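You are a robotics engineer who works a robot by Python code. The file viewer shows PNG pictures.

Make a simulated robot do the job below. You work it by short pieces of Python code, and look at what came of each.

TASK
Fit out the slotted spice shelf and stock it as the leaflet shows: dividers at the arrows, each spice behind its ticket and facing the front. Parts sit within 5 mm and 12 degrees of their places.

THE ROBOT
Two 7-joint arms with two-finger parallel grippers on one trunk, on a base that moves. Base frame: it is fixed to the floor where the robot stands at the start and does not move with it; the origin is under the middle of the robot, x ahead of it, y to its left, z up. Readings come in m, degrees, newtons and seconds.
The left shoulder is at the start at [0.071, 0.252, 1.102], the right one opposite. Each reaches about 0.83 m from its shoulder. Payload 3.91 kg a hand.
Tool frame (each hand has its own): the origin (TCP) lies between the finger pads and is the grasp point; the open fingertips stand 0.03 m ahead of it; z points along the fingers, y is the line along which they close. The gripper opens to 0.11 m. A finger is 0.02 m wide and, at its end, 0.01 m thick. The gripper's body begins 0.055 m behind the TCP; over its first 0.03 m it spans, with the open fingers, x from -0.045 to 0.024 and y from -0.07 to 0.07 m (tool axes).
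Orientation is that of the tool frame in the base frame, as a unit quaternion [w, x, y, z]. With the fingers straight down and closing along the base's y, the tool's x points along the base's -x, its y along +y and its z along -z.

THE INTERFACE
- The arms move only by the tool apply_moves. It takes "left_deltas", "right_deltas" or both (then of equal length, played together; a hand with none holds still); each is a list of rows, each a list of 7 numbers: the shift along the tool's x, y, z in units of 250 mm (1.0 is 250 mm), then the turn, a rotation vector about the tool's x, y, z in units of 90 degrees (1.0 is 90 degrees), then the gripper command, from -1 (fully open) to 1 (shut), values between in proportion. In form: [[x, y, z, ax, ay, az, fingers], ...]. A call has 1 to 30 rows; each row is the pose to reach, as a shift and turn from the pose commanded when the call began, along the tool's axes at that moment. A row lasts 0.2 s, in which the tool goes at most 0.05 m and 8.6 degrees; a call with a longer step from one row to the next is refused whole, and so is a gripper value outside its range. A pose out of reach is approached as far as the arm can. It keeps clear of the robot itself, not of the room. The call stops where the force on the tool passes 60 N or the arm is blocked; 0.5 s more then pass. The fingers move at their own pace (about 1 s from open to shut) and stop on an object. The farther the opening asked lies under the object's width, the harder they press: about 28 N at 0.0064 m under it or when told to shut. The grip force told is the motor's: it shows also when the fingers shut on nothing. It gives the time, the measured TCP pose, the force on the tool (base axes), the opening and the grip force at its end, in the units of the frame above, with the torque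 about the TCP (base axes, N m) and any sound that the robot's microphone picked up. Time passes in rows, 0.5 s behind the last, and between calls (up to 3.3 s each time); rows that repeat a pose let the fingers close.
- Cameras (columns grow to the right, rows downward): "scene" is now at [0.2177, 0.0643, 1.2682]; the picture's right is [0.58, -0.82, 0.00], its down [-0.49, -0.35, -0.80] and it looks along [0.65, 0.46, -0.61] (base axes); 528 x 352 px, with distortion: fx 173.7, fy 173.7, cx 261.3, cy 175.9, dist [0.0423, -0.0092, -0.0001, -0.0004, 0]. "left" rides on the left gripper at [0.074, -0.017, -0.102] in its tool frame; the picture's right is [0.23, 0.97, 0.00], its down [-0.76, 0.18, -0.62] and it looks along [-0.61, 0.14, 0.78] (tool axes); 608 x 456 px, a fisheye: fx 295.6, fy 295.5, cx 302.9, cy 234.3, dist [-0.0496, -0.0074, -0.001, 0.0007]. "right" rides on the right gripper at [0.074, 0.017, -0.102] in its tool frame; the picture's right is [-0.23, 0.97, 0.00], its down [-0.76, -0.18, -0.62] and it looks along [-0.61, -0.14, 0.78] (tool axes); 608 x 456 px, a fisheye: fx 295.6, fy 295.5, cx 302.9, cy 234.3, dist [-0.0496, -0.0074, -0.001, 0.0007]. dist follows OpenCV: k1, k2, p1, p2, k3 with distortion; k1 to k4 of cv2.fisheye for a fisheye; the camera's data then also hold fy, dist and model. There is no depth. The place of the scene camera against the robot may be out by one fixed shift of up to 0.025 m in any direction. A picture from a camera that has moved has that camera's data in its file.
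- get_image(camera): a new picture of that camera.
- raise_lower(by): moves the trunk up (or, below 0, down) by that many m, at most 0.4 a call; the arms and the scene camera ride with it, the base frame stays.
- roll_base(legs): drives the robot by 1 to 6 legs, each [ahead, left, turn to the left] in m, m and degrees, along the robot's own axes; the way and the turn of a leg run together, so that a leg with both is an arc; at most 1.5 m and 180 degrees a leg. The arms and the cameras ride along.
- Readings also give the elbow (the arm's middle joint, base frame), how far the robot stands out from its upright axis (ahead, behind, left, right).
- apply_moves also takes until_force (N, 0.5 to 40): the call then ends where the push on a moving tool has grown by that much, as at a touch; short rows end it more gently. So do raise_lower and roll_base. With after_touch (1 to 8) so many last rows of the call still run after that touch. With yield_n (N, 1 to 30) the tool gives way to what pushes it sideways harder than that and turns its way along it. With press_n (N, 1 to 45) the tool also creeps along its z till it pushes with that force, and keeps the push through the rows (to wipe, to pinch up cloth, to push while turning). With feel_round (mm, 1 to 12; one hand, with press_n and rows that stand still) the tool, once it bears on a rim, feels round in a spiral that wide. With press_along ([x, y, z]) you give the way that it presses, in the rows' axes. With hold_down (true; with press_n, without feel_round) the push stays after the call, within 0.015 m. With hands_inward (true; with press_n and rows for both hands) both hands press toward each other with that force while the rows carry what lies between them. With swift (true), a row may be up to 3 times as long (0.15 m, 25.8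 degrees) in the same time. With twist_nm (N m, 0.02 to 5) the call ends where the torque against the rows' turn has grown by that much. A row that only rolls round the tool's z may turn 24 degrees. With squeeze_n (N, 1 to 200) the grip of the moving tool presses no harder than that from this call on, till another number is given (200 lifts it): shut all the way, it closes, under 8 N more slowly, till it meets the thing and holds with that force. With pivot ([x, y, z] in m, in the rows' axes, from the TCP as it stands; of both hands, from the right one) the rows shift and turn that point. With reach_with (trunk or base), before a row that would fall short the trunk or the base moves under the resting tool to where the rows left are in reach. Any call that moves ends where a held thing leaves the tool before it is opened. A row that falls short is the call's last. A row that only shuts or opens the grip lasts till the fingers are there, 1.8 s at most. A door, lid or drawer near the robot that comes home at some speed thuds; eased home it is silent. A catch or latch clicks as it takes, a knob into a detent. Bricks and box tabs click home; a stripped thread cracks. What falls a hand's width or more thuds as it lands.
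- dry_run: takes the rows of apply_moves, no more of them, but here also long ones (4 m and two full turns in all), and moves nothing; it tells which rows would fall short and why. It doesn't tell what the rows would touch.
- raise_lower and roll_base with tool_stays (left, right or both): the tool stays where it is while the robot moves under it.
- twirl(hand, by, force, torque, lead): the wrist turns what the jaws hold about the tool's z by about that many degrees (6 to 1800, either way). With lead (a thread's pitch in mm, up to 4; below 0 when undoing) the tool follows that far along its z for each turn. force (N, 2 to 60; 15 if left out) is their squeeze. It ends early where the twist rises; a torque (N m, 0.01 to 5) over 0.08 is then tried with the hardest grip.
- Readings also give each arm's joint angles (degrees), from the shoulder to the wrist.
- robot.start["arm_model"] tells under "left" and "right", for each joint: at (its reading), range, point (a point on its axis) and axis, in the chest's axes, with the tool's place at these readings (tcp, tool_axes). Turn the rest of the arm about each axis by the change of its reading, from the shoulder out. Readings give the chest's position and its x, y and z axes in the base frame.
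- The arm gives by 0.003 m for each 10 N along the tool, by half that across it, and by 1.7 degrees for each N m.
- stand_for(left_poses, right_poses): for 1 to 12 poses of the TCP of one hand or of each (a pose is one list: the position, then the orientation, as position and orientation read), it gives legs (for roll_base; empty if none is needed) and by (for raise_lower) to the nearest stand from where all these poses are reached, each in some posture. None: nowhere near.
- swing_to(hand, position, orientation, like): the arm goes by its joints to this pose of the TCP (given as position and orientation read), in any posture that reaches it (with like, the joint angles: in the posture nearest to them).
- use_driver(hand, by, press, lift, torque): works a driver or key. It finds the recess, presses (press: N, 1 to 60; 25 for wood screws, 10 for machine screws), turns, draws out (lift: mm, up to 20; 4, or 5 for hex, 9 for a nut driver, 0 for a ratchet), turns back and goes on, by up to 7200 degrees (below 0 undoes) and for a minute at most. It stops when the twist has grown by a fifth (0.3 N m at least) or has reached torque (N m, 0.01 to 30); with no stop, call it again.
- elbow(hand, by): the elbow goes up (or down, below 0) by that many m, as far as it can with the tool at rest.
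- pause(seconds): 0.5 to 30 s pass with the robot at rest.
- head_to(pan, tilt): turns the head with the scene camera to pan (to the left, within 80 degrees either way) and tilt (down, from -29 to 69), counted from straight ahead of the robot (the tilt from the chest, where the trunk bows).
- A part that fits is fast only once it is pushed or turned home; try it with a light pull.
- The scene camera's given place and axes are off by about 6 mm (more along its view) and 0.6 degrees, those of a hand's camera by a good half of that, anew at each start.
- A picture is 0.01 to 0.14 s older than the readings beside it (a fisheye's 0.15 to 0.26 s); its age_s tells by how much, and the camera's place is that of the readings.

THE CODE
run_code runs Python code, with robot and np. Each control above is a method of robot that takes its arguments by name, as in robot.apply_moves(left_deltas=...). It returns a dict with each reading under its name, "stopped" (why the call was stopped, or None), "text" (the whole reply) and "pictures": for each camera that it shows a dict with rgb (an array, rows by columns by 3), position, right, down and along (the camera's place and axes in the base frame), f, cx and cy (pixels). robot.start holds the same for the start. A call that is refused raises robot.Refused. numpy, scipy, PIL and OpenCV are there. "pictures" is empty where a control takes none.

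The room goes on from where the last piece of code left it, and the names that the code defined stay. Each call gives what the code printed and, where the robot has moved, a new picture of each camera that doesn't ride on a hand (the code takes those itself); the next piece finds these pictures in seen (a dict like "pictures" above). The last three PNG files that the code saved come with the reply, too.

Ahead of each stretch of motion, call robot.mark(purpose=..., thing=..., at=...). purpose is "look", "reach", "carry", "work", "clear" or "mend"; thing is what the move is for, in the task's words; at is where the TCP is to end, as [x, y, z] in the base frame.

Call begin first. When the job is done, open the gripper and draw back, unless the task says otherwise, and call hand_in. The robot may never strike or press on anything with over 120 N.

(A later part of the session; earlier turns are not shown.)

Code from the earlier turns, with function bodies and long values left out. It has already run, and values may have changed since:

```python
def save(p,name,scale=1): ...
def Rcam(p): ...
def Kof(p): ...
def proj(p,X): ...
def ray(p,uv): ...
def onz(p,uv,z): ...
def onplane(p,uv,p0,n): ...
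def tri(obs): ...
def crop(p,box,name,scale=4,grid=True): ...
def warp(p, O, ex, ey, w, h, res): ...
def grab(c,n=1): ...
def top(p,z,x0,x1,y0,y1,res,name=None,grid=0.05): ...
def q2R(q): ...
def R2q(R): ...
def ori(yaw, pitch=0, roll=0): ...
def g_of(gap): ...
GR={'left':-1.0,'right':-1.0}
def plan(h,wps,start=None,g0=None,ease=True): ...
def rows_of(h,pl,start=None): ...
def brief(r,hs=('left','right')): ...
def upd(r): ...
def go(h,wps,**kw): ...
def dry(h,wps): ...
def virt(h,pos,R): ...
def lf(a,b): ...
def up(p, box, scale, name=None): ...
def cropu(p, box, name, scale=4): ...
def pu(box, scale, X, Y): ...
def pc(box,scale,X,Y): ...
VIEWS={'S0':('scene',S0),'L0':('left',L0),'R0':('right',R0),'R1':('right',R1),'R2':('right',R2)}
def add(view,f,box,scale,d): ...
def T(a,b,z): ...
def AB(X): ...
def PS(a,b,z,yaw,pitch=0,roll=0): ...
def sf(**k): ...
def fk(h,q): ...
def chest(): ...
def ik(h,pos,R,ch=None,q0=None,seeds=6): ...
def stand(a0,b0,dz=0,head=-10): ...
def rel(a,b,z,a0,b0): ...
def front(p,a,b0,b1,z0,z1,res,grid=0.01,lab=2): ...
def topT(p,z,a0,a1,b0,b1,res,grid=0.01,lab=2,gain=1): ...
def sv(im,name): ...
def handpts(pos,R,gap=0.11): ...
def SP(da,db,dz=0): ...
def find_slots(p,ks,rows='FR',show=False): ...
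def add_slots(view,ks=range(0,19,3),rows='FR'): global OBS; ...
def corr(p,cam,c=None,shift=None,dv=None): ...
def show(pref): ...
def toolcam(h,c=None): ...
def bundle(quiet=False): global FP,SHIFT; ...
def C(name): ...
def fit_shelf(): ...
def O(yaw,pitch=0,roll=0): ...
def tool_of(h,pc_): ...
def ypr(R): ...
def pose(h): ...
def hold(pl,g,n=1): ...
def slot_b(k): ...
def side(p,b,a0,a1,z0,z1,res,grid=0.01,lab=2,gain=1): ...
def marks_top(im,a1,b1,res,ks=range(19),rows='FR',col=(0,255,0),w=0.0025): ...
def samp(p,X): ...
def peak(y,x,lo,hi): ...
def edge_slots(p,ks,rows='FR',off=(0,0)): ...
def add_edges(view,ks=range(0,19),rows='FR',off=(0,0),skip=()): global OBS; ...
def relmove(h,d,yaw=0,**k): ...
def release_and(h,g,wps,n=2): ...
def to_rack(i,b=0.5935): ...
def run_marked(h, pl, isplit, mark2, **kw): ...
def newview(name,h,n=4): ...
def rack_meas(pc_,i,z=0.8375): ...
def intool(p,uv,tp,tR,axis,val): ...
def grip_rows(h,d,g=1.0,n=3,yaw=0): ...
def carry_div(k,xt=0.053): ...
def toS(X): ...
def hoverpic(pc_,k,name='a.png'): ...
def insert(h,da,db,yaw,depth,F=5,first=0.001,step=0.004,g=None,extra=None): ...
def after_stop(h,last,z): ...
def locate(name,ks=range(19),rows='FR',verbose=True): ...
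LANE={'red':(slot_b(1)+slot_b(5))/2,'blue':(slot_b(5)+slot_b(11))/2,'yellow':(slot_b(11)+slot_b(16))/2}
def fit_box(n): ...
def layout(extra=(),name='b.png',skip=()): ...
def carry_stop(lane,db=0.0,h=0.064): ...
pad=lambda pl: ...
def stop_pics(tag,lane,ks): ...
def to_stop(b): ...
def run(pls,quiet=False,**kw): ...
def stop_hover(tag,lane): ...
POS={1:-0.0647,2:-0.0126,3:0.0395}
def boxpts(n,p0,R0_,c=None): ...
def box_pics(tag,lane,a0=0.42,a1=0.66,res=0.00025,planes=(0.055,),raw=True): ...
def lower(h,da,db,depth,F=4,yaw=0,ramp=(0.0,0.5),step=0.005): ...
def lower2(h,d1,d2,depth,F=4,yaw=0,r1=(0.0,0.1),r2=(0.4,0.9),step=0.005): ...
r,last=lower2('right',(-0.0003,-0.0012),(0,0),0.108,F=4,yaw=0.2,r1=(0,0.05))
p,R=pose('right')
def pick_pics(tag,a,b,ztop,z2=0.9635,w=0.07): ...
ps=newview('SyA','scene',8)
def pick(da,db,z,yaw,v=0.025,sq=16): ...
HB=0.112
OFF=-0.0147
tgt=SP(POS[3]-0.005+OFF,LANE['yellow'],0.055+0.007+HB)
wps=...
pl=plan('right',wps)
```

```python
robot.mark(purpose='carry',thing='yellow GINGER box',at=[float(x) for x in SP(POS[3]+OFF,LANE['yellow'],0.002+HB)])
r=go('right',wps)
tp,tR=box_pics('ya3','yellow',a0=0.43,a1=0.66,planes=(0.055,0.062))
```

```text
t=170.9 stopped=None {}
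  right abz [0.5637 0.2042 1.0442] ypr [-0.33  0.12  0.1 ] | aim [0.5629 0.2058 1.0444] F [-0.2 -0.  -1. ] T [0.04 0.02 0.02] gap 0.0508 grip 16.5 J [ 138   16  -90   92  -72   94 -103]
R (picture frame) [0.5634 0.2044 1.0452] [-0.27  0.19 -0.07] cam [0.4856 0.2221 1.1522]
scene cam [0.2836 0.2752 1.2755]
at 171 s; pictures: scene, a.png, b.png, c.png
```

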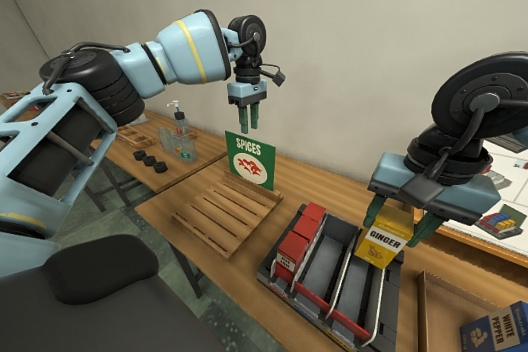

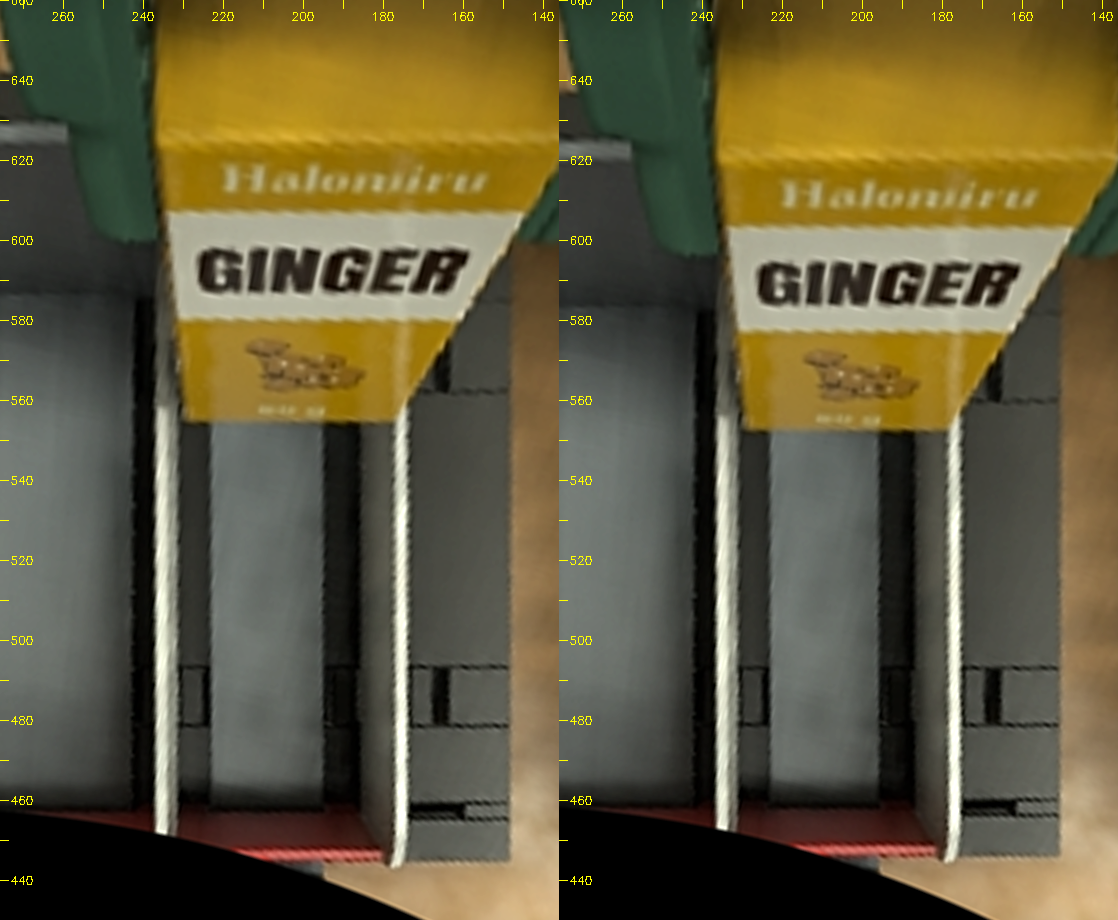

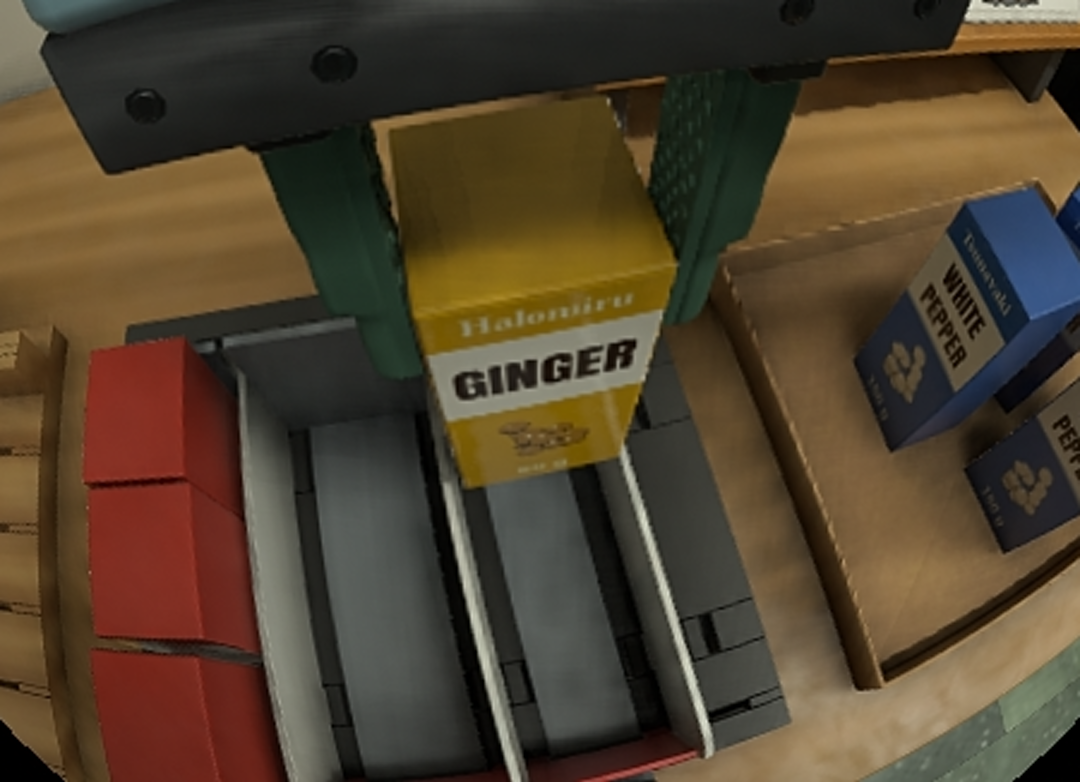

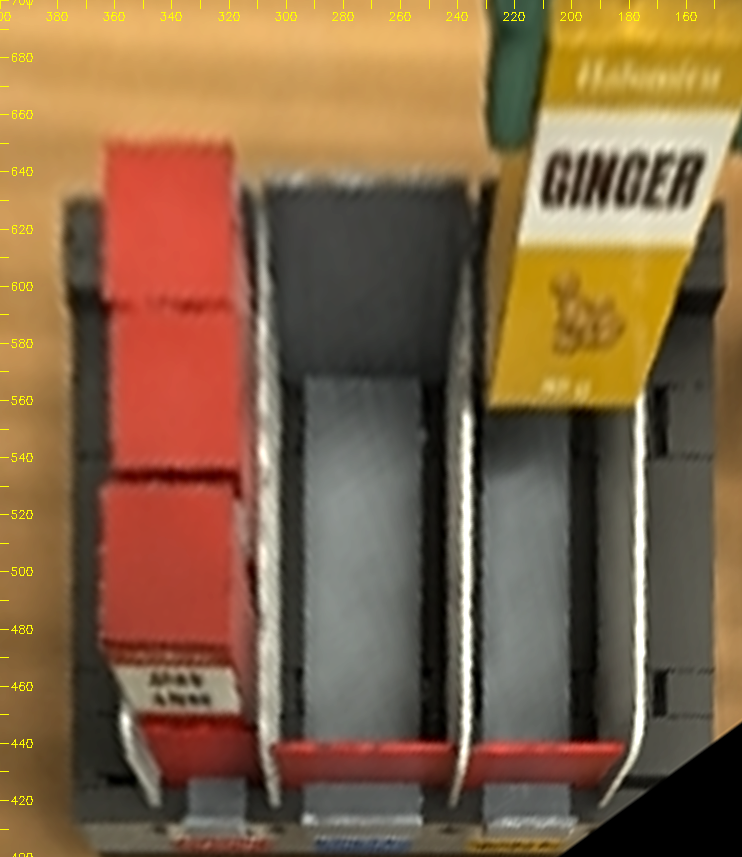

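```python
r,last=lower2('right',(0,0.0018),(0.004,0),0.064,F=4,yaw=0.1,r1=(0,0.07),r2=(0,0.6))
tp,tR=box_pics('ya3b','yellow',a0=0.43,a1=0.66,planes=(0.055,0.112))
ps=C('Sya3b'); sv(topT(ps,0.9824,0.42,0.68,0.14,0.40,0.00035,gain=1.3),'c.png')
```

```text
t=174.3 stopped=stopped in row 13 (right hand): the force on the tool changed by as much as was asked; the commanded pose now lies on the row's line, as far along as the tool got {'stopped in row 13 (right hand)': "the force on the tool changed by as much as was asked; the commanded pose now lies on the row's line, as far along as the tool got"}
  right abz [0.5675 0.2075 0.9846] ypr [0.02 0.   0.  ] | aim [0.5669 0.2076 0.9804] F [ 0.5 -0.1  0.4] T [ 0.02  0.02 -0.02] gap 0.0508 grip 16.6 J [ 132   16  -93   94  -78   89 -102]
went down by reading 0.0596 now [0.5675 0.2075 0.9846]
R (picture frame) [0.5679 0.208  0.9851] [ 0.21  0.06 -0.07] cam [0.4897 0.2251 1.092 ]
scene cam [0.2836 0.2751 1.2754]
at 174 s; pictures: scene, a.png, b.png, c.png
```

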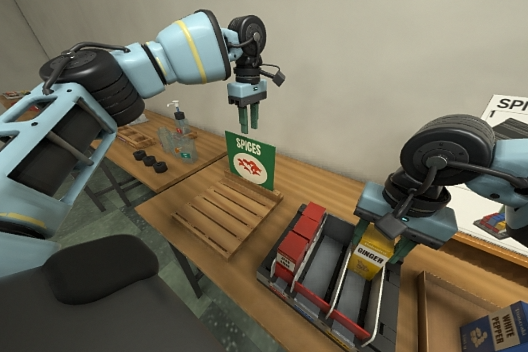

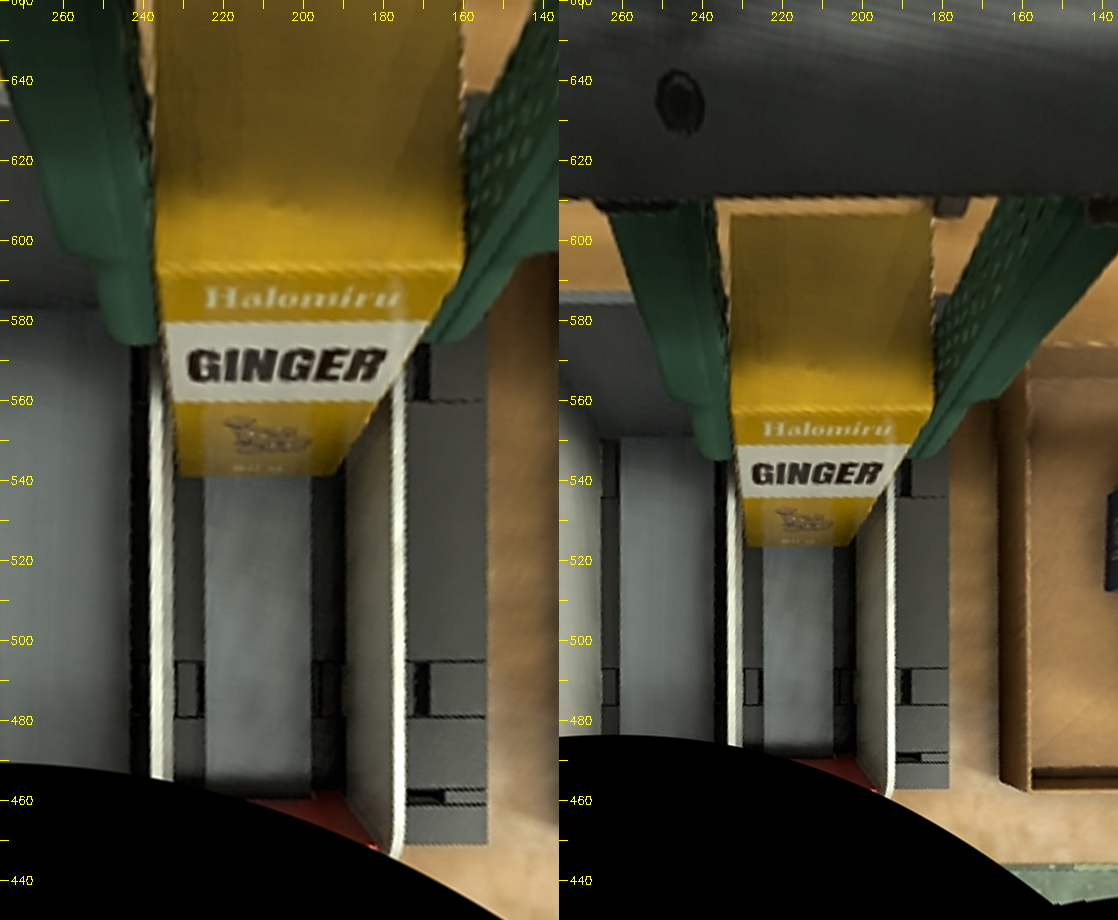

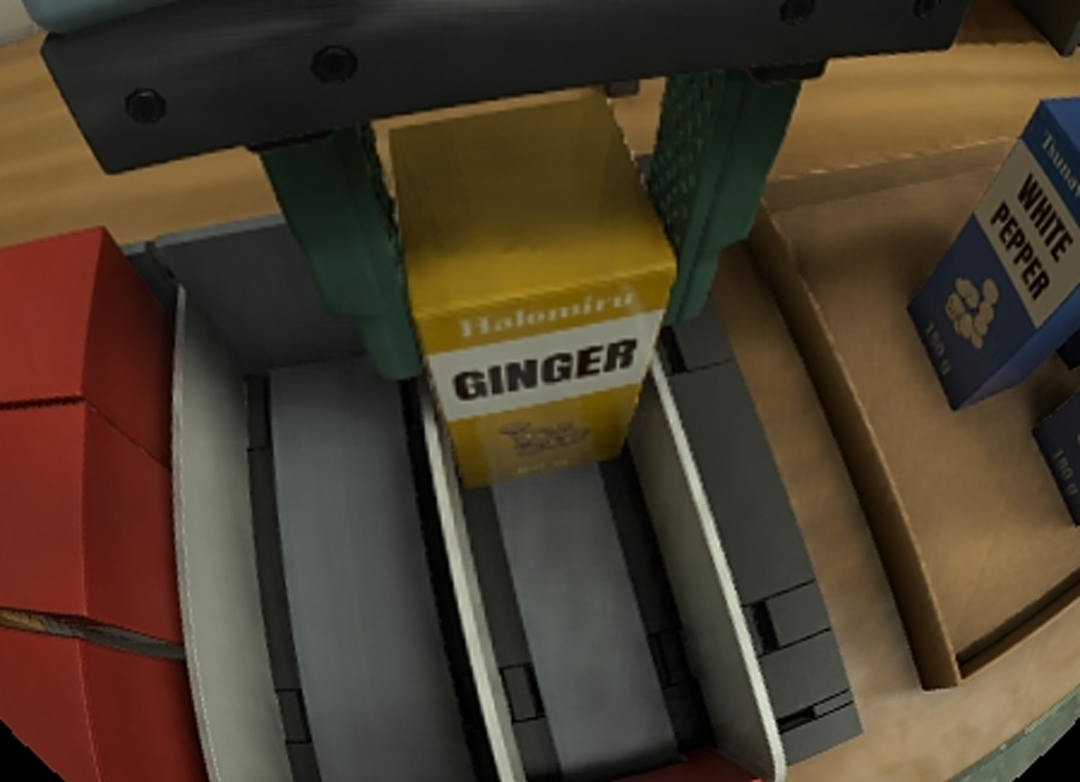

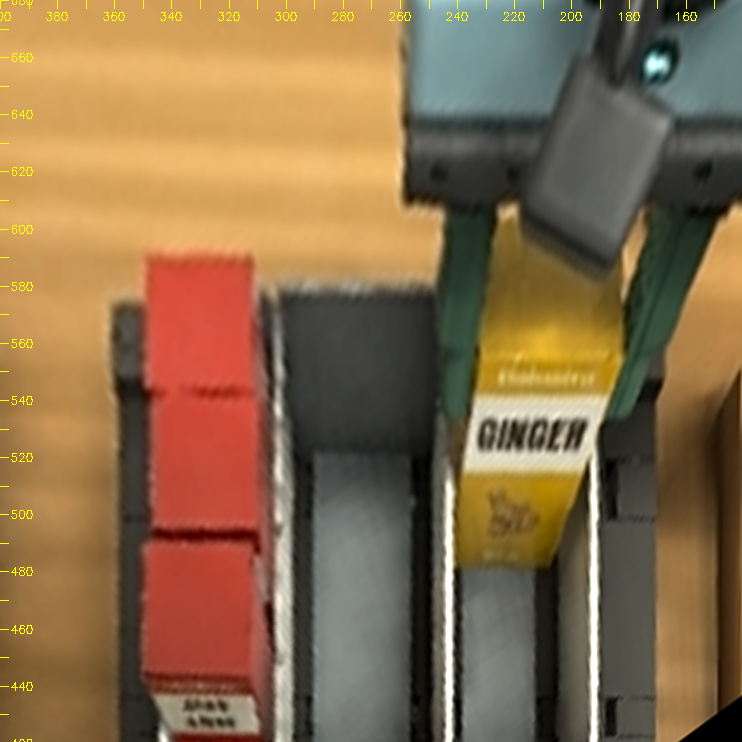

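```python
after_stop('right',last,0.9845)
p,R=pose('right')
tgt=T(0.4806,-0.1355,0.998)
pl=release_and('right',g_of(0.066),[dict(p=p+[0,0,0.055],v=0.03,blend=0.015),dict(p=T(0.49,-0.10,1.025),R=O(-60),blend=0.03),dict(p=tgt,R=O(-63.3),v=0.035)],n=2)
print(len(pl)); print(np.array([AB(x[0]) for x in pl]).round(3))
d=robot.dry_run(right_deltas=rows_of('right',pl+plan('right',[dict(p=tgt-[0,0,0.062])],start=pl[-1][:2]))); print(d['text'])
if 'every row is in reach' in d['text']:
    robot.mark(purpose='clear',thing='yellow GINGER box',at=[float(x) for x in p+[0,0,0.04]])
    run({'right':pl[:2]},quiet=True)
    robot.mark(purpose='reach',thing='yellow GINGER box',at=[float(x) for x in T(0.4806,-0.1355,0.936)])
    r=run({'right':pl[2:]})
    tp,tR=pick_pics('yB',0.49,-0.13,0.934)
    ps=newview('SyB','scene',8); sv(topT(ps,0.9824,0.42,0.68,0.14,0.40,0.00035,gain=1.3),'c.png')
```

```text
14
[[ 0.567  0.208  0.984]
 [ 0.567  0.208  0.984]
 [ 0.567  0.208  1.   ]
 [ 0.567  0.207  1.028]
 [ 0.559  0.176  1.038]
 [ 0.549  0.137  1.036]
 [ 0.54   0.099  1.034]
 [ 0.53   0.06   1.033]
 [ 0.52   0.021  1.031]
 [ 0.511 -0.017  1.029]
 [ 0.501 -0.056  1.027]
 [ 0.491 -0.094  1.023]
 [ 0.484 -0.124  1.007]
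 [ 0.481 -0.136  0.998]]
every row is in reach
t=177.9 stopped=None {}
  right abz [ 0.4805 -0.1366  0.9983] ypr [-63.17  -0.14   0.39] | aim [ 0.4806 -0.1355  0.998 ] F [-0.3 -0.2 -1.2] T [ 0.03  0.02 -0.02] gap 0.066 grip 0.1 J [140  76 -96 123 -79  99 -69]
tool in picture frame [ 0.4829 -0.1365  0.9985] [-63.16  -0.15   0.29] cam [ 0.4624 -0.0589  1.1052]
window a1,b1 0.56 -0.06
at 178 s; pictures: scene, a.png, b.png, c.png
```

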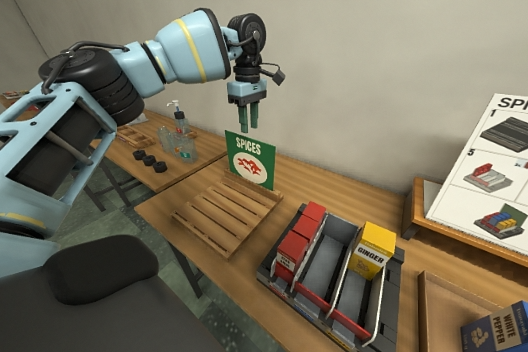

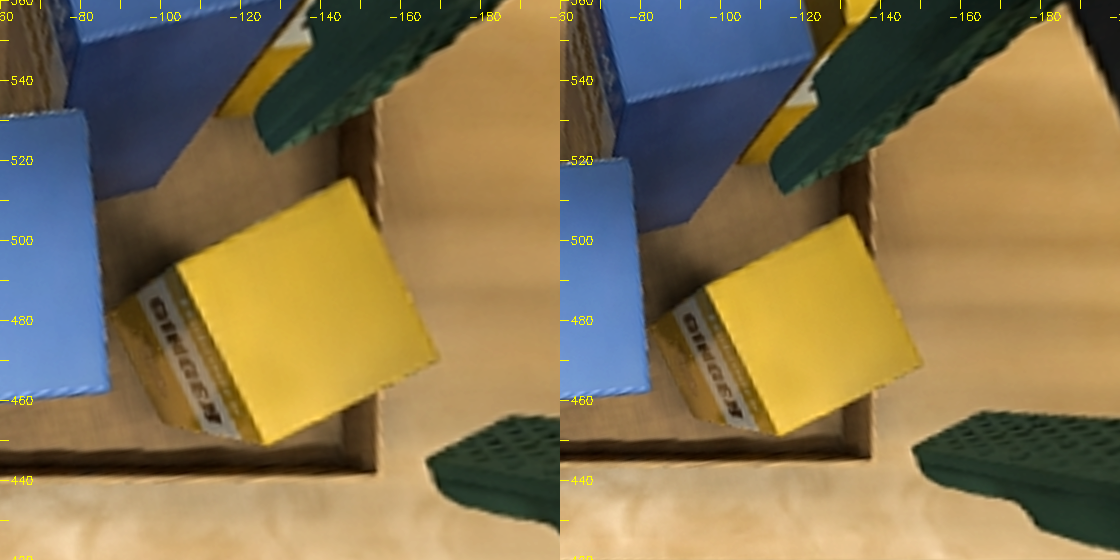

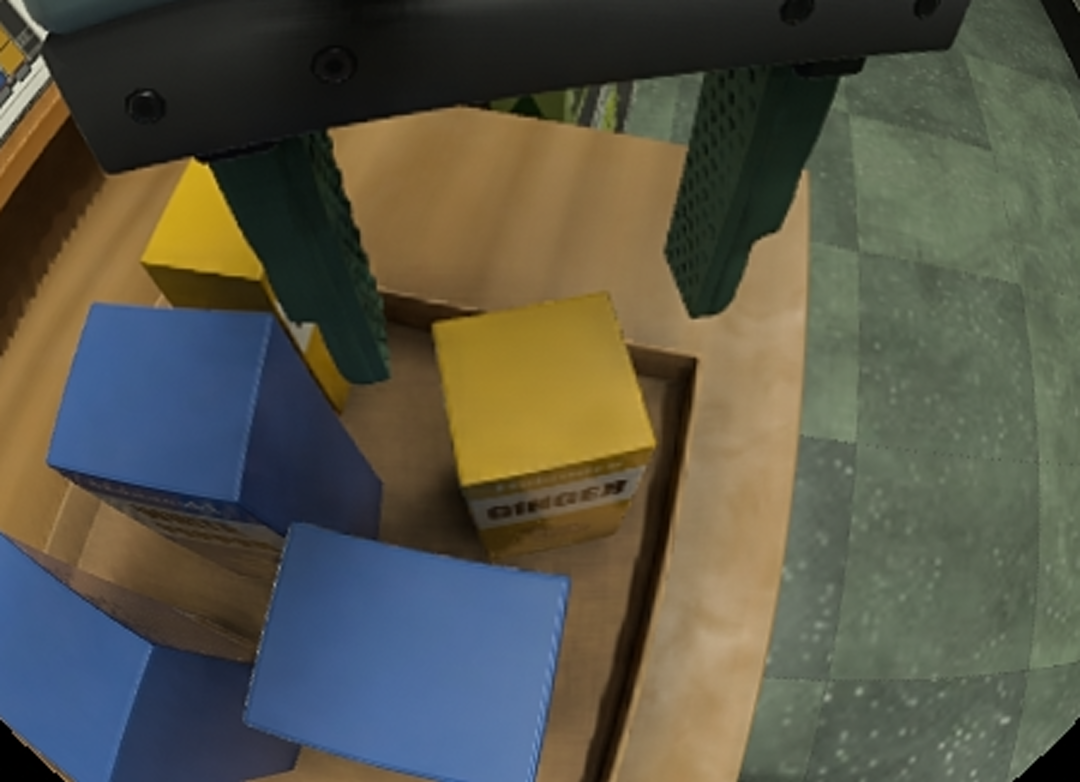

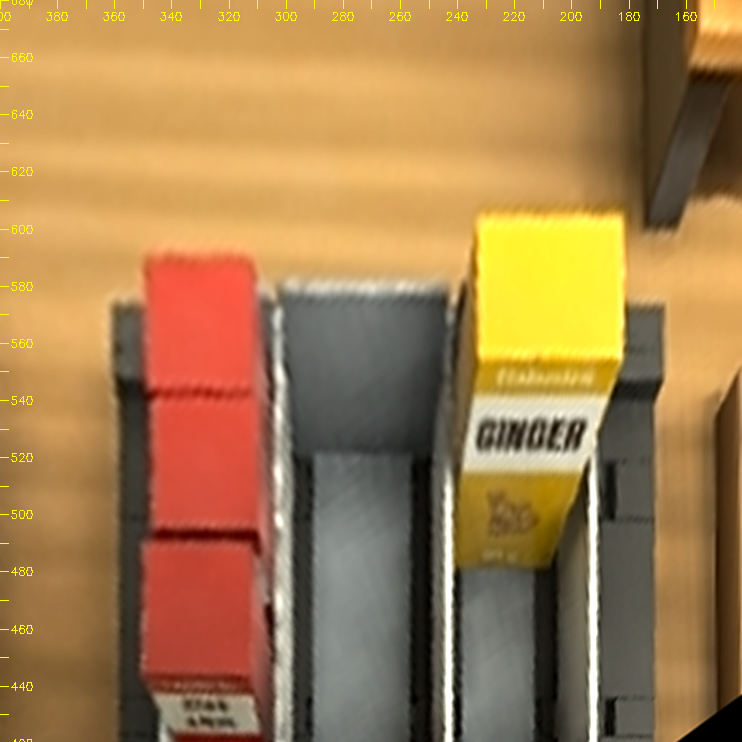

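```python
r=pick(-0.0008,-0.0004,0.936,-64.0)
HB=0.112; OFF=0.0
tgt=SP(POS[1]+0.003+OFF,LANE['yellow']+0.001,0.055+0.007+HB); print(AB(tgt))
wps=[dict(p=T(0.4798,-0.1359,1.098),v=0.04,blend=0.025),dict(p=T(AB(tgt)[0],0.05,1.098),R=O(-22),blend=0.05),dict(p=T(AB(tgt)[0],AB(tgt)[1],1.07),R=O(-0.1),blend=0.02),dict(p=tgt,v=0.02)]
pl=plan('right',wps)
print(np.array([list(AB(x[0]))+[ypr(x[1])[0]] for x in pl]).round(3))
d=dry('right',wps)
if 'every row is in reach' in d['text'] and 0.048<r['right_finger_gap']<0.053:
    robot.mark(purpose='carry',thing='yellow GINGER box',at=[float(x) for x in SP(POS[1]+OFF,LANE['yellow'],0.002+HB)])
    r=go('right',wps)
    tp,tR=box_pics('yb1','yellow',a0=0.40,a1=0.60,planes=(0.055,0.062))
```

```text
t=180.1 stopped=None {}
  right abz [ 0.481  -0.1375  0.937 ] ypr [-63.83  -0.25   0.05] | aim [ 0.4798 -0.1359  0.936 ] F [-1.3  0.2 -0.1] T [0.   0.03 0.01] gap 0.0512 grip 13.6 J [131  78 -99 125 -87  91 -69]
[0.4814 0.2069 1.0444]
[[  0.48   -0.136   0.957 -64.   ]
 [  0.48   -0.136   0.996 -64.   ]
 [  0.48   -0.136   1.034 -64.   ]
 [  0.48   -0.136   1.073 -64.   ]
 [  0.48   -0.113   1.098 -58.91 ]
 [  0.48   -0.079   1.098 -51.2  ]
 [  0.481  -0.045   1.098 -43.49 ]
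 [  0.481  -0.011   1.098 -35.79 ]
 [  0.481   0.024   1.097 -28.08 ]
 [  0.481   0.065   1.094 -20.42 ]
 [  0.481   0.108   1.088 -13.93 ]
 [  0.481   0.151   1.08   -7.97 ]
 [  0.481   0.193   1.072  -2.07 ]
 [  0.481   0.207   1.053  -0.1  ]
 [  0.481   0.207   1.044  -0.1  ]]
15 rows: every row is in reach
t=183.6 stopped=None {}
  right abz [0.4817 0.2085 1.0448] ypr [ 0.02 -0.34  0.03] | aim [0.4814 0.2069 1.0444] F [ 0.3 -0.6 -1.7] T [-0.06  0.01 -0.01] gap 0.0514 grip 13.7 J [139  18 -87 109 -70  92 -89]
R (picture frame) [0.4827 0.2076 1.0448] [ 0.04 -0.19  0.14] cam [0.4041 0.2245 1.1514]
scene cam [0.2834 0.2754 1.2764]
at 184 s; pictures: scene, a.png, b.png, c.png
```

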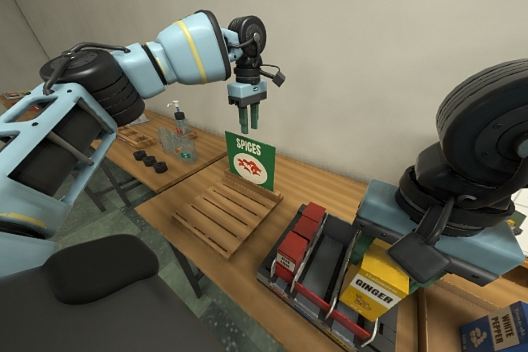

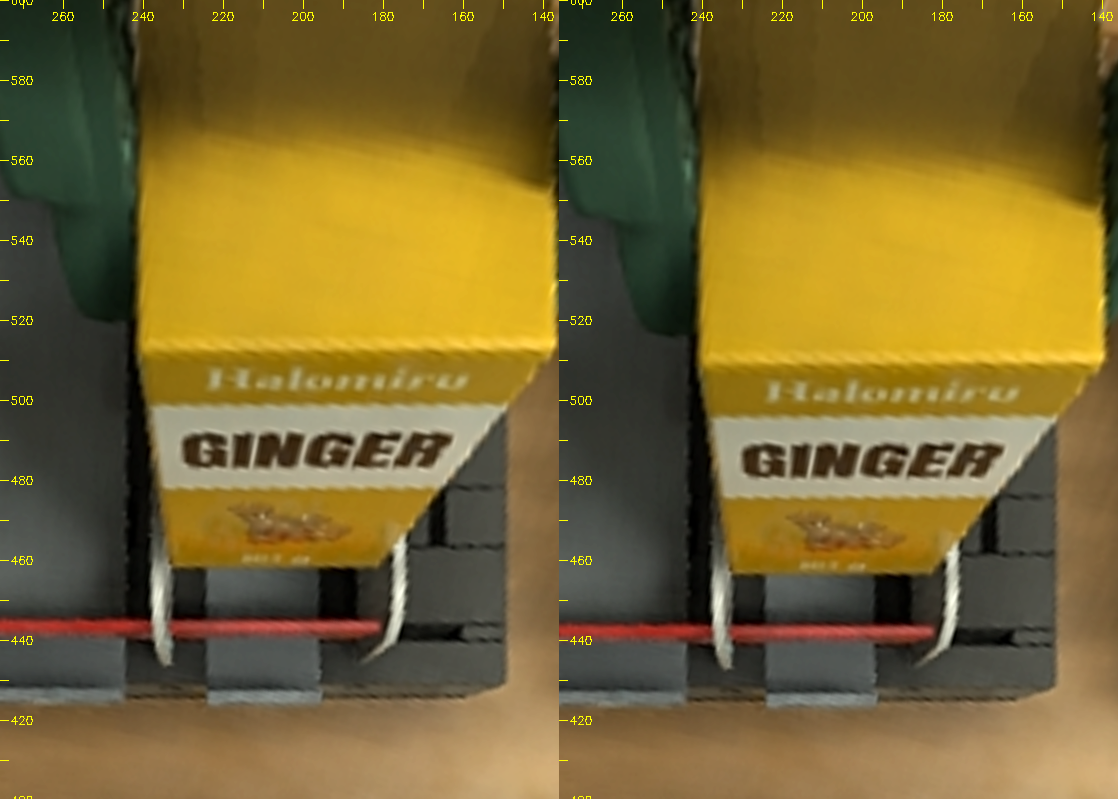

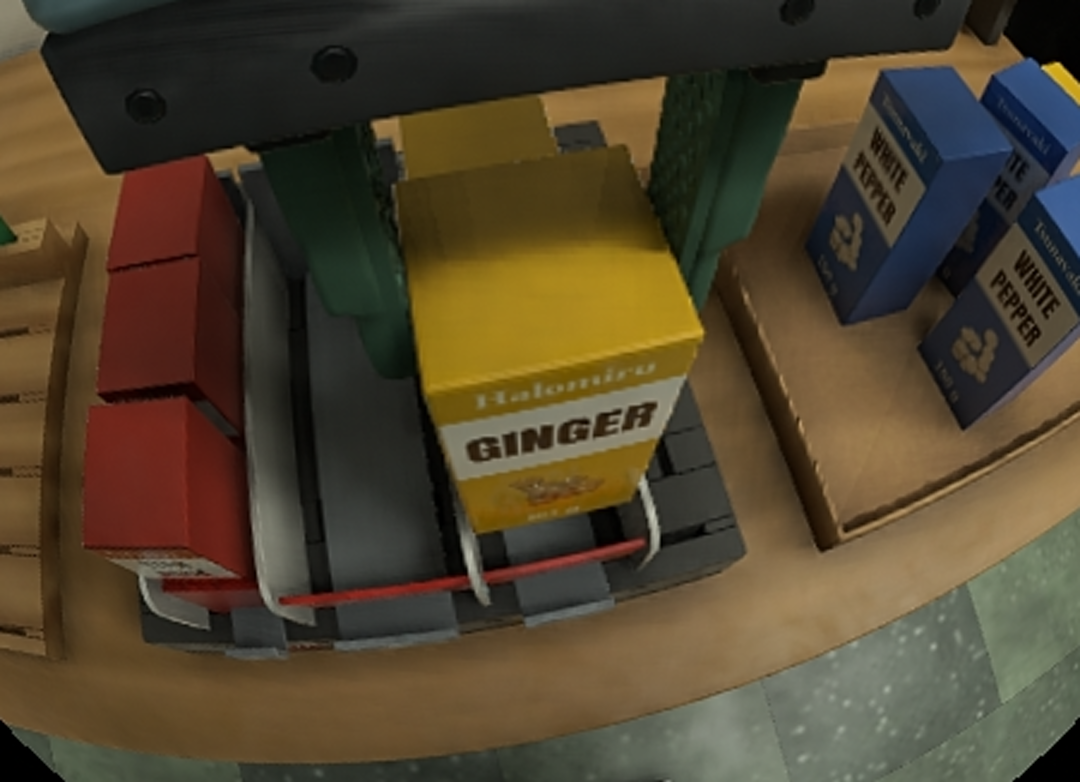

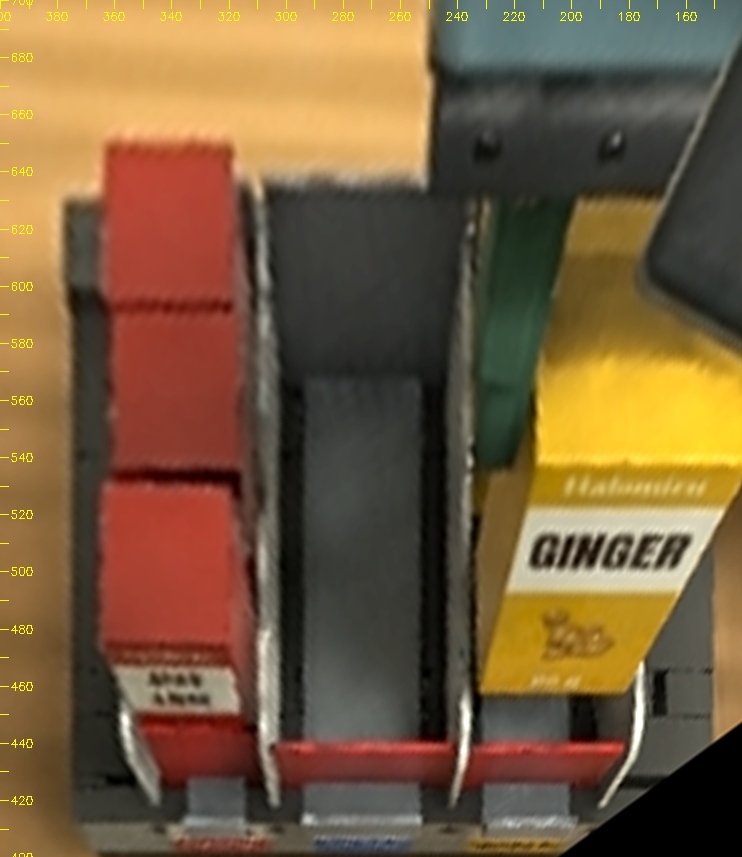

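```python
r,last=lower2('right',(0,-0.0014),(-0.0035,0),0.064,F=4,yaw=0.0,r1=(0,0.07),r2=(0.2,0.8))
tp,tR=box_pics('yb1b','yellow',a0=0.40,a1=0.63,planes=(0.055,0.112))
ps=C('Syb1b'); sv(topT(ps,0.9824,0.40,0.66,0.14,0.40,0.00035,gain=1.3),'c.png')
```

```text
t=186.8 stopped=stopped in row 13 (right hand): the force on the tool changed by as much as was asked; the commanded pose now lies on the row's line, as far along as the tool got {'stopped in row 13 (right hand)': "the force on the tool changed by as much as was asked; the commanded pose now lies on the row's line, as far along as the tool got"}
  right abz [0.4766 0.2045 0.9862] ypr [ 0.02 -0.34  0.03] | aim [0.4779 0.2055 0.9804] F [0.7 0.  0.3] T [-0.02  0.01 -0.01] gap 0.0514 grip 13.7 J [134  19 -92 113 -76  87 -87]
went down by reading 0.0586 now [0.4766 0.2045 0.9862]
R (picture frame) [0.4774 0.2052 0.9858] [ 0.07 -0.16  0.1 ] cam [0.3988 0.2222 1.0924]
scene cam [0.2836 0.2751 1.2754]
at 187 s; pictures: scene, a.png, b.png, c.png
```

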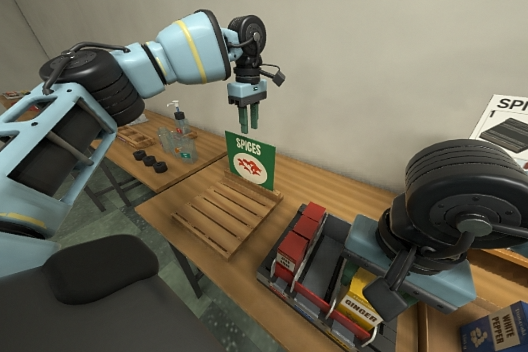

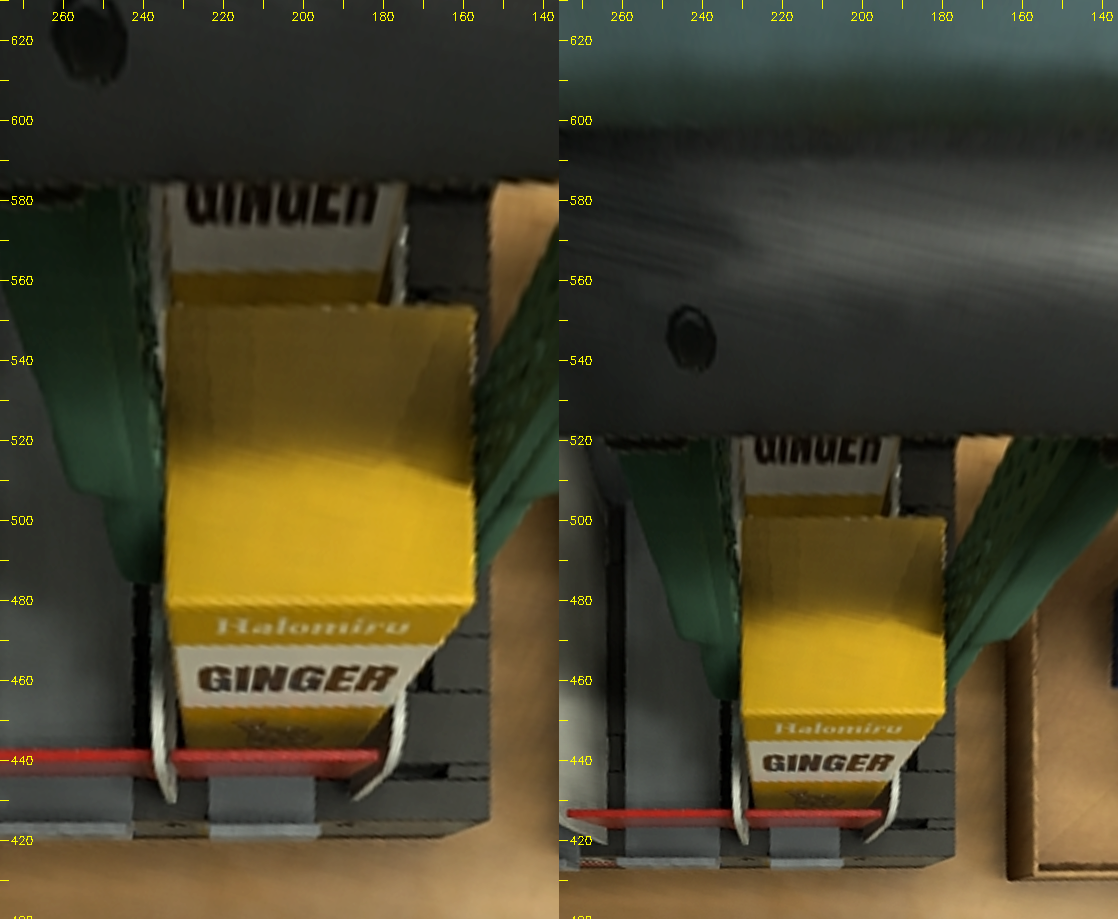

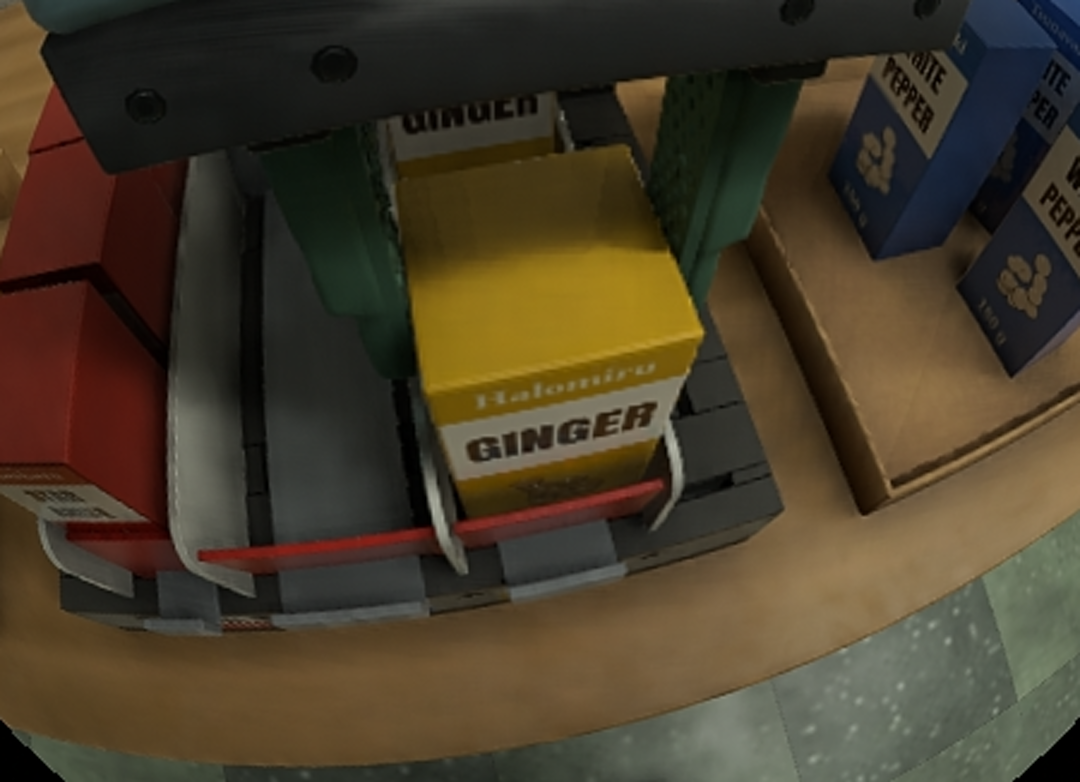

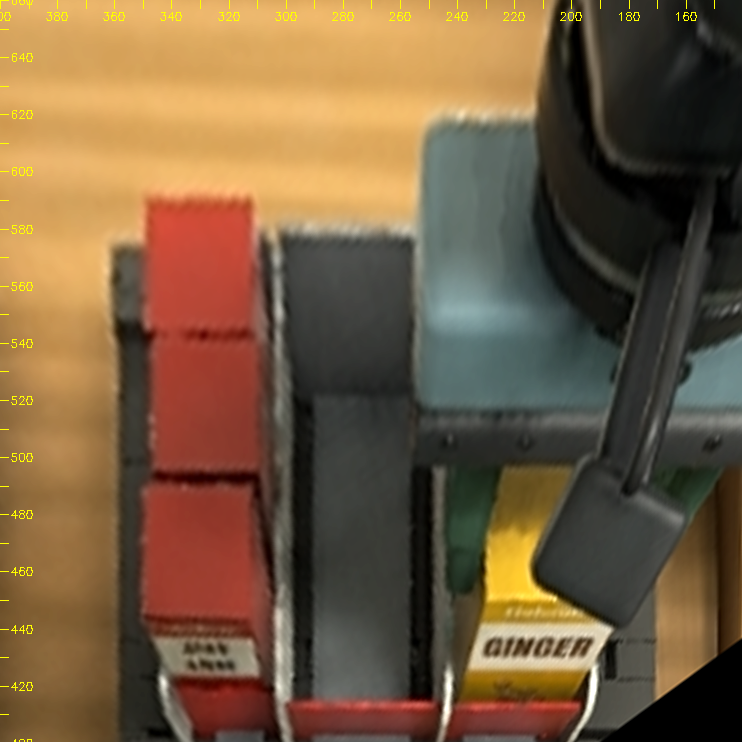

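```python
after_stop('right',last,0.985)
p,R=pose('right')
tgt=T(0.6016,-0.1687,0.998)
pl=release_and('right',g_of(0.065),[dict(p=p+[0,0,0.055],v=0.03,blend=0.015),dict(p=T(0.59,-0.135,1.022),R=O(6),blend=0.03),dict(p=tgt,R=O(6.3),v=0.035)],n=2)
print(len(pl)); print(np.array([AB(x[0]) for x in pl]).round(3))
d=robot.dry_run(right_deltas=rows_of('right',pl+plan('right',[dict(p=tgt-[0,0,0.062])],start=pl[-1][:2]))); print(d['text'])
if 'every row is in reach' in d['text']:
    robot.mark(purpose='clear',thing='yellow GINGER box',at=[float(x) for x in p+[0,0,0.04]])
    run({'right':pl[:2]},quiet=True)
    robot.mark(purpose='reach',thing='yellow GINGER box',at=[float(x) for x in T(0.6016,-0.1687,0.936)])
    r=run({'right':pl[2:]})
    tp,tR=pick_pics('yC',0.59,-0.15,0.934)
    ps=newview('SyC','scene',8); sv(topT(ps,0.9824,0.42,0.68,0.14,0.40,0.00035,gain=1.3),'c.png')
```

```text
14
[[ 0.478  0.205  0.985]
 [ 0.478  0.205  0.985]
 [ 0.478  0.205  1.001]
 [ 0.478  0.205  1.031]
 [ 0.49   0.169  1.038]
 [ 0.504  0.127  1.036]
 [ 0.518  0.085  1.034]
 [ 0.532  0.043  1.031]
 [ 0.545  0.     1.029]
 [ 0.559 -0.042  1.027]
 [ 0.573 -0.084  1.025]
 [ 0.587 -0.125  1.021]
 [ 0.597 -0.157  1.007]
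 [ 0.602 -0.169  0.998]]
every row is in reach
t=190.5 stopped=None {}
  right abz [ 0.6009 -0.1705  1.001 ] ypr [ 6.22 -0.34  0.01] | aim [ 0.6016 -0.1687  0.998 ] F [ 0.6 -0.3 -0.3] T [-0.01  0.01  0.04] gap 0.065 grip 0.1 J [ 130   63  -90   94  -84   99 -154]
tool in picture frame [ 0.6001 -0.1701  1.0015] [ 6.24 -0.23  0.13] cam [ 0.5201 -0.1618  1.108 ]
window a1,b1 0.66 -0.08
at 190 s; pictures: scene, a.png, b.png, c.png
```

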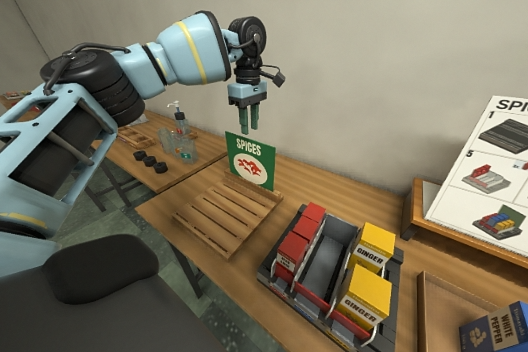

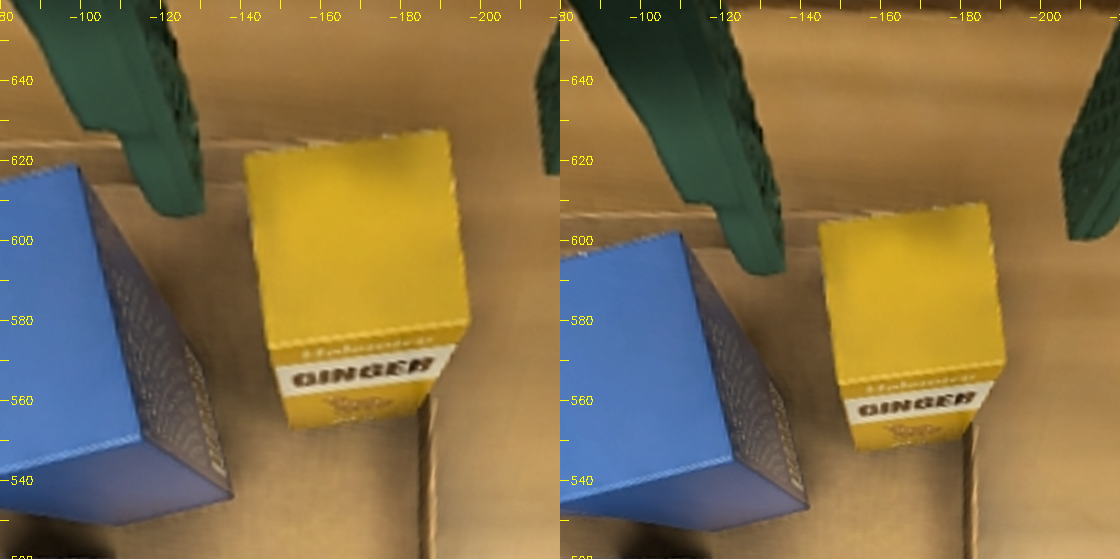

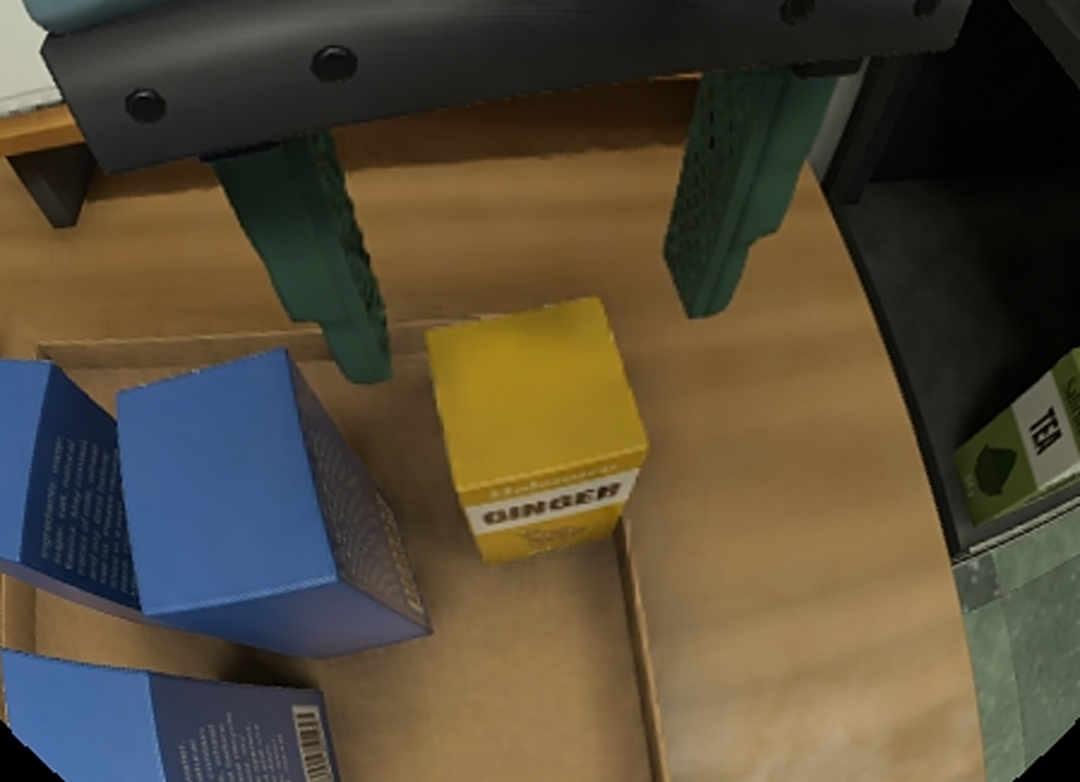

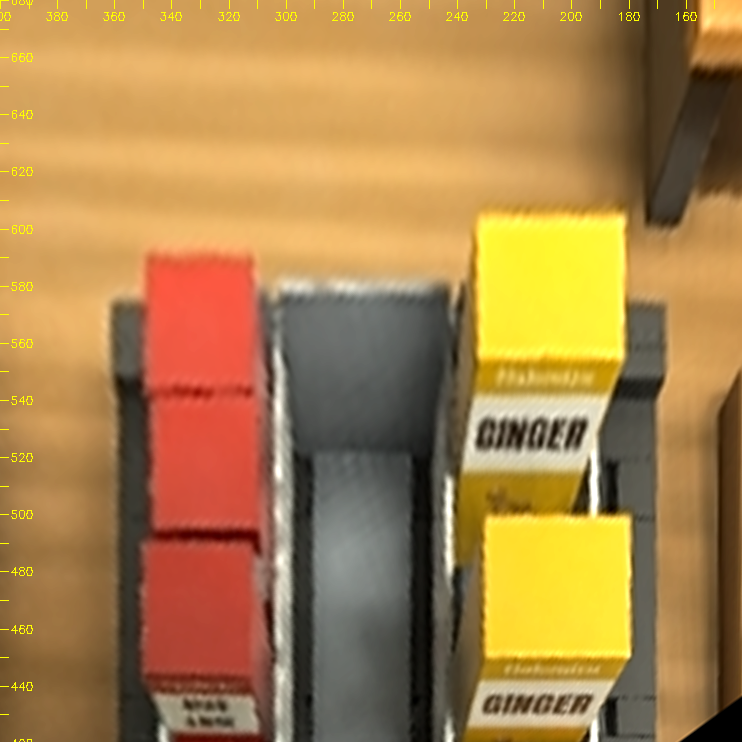

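```python
r=pick(0.0003,0.0007,0.936,7.2)
HB=0.113; OFF=0.0
tgt=SP(-0.0137+OFF,LANE['yellow']+0.0003,0.112+0.008+HB); print(AB(tgt))
wps=[dict(p=T(0.602,-0.169,1.122),v=0.042,blend=0.03),dict(p=T(AB(tgt)[0],AB(tgt)[1],1.122),R=O(-0.1),blend=0.015),dict(p=tgt,v=0.02)]
pl=plan('right',wps)
print(np.array([list(AB(x[0]))+[ypr(x[1])[0]] for x in pl]).round(3))
d=dry('right',wps)
if 'every row is in reach' in d['text'] and 0.048<r['right_finger_gap']<0.053:
    robot.mark(purpose='carry',thing='yellow GINGER box',at=[float(x) for x in SP(-0.0137+OFF,LANE['yellow'],0.002+HB)])
    r=go('right',wps)
    tp,tR=box_pics('yc2','yellow',a0=0.42,a1=0.62,planes=(0.112,0.120))
    ps=C('Syc2'); sv(np.hstack([topT(ps,z,0.42,0.66,0.13,0.27,0.0003,gain=1.2) for z in (0.9824,0.9904)]),'c.png')
```

```text
t=193.1 stopped=None {}
  right abz [ 0.601  -0.1687  0.9385] ypr [ 7.02 -0.23  0.01] | aim [ 0.6019 -0.168   0.936 ] F [-0.5  0.7  0.4] T [0.01 0.03 0.05] gap 0.0512 grip 16.1 J [ 124   63  -93   96  -88   91 -155]
[0.5294 0.2061 1.1034]
[[ 0.602 -0.168  0.958  7.2  ]
 [ 0.602 -0.168  0.998  7.2  ]
 [ 0.602 -0.169  1.039  7.2  ]
 [ 0.602 -0.169  1.079  7.2  ]
 [ 0.6   -0.159  1.117  7.01 ]
 [ 0.592 -0.118  1.122  6.21 ]
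 [ 0.584 -0.076  1.122  5.38 ]
 [ 0.576 -0.033  1.122  4.56 ]
 [ 0.568  0.009  1.122  3.74 ]
 [ 0.559  0.051  1.122  2.91 ]
 [ 0.551  0.094  1.122  2.09 ]
 [ 0.543  0.136  1.122  1.26 ]
 [ 0.535  0.178  1.122  0.44 ]
 [ 0.529  0.206  1.112 -0.1  ]
 [ 0.529  0.206  1.103 -0.1  ]]
15 rows: every row is in reach
t=196.6 stopped=None {}
  right abz [0.5302 0.2047 1.1048] ypr [-0.1   0.24  0.09] | aim [0.5294 0.2061 1.1034] F [-0.5  0.1 -0.6] T [ 0.02 -0.05  0.01] gap 0.0512 grip 16.0 J [ 144   16  -89   94  -65   96 -100]
R (picture frame) [0.5296 0.2042 1.1046] [-0.15  0.14 -0.02] cam [0.4516 0.2216 1.2116]
scene cam [0.2822 0.275  1.2806]
at 197 s; pictures: scene, a.png, b.png, c.png
```

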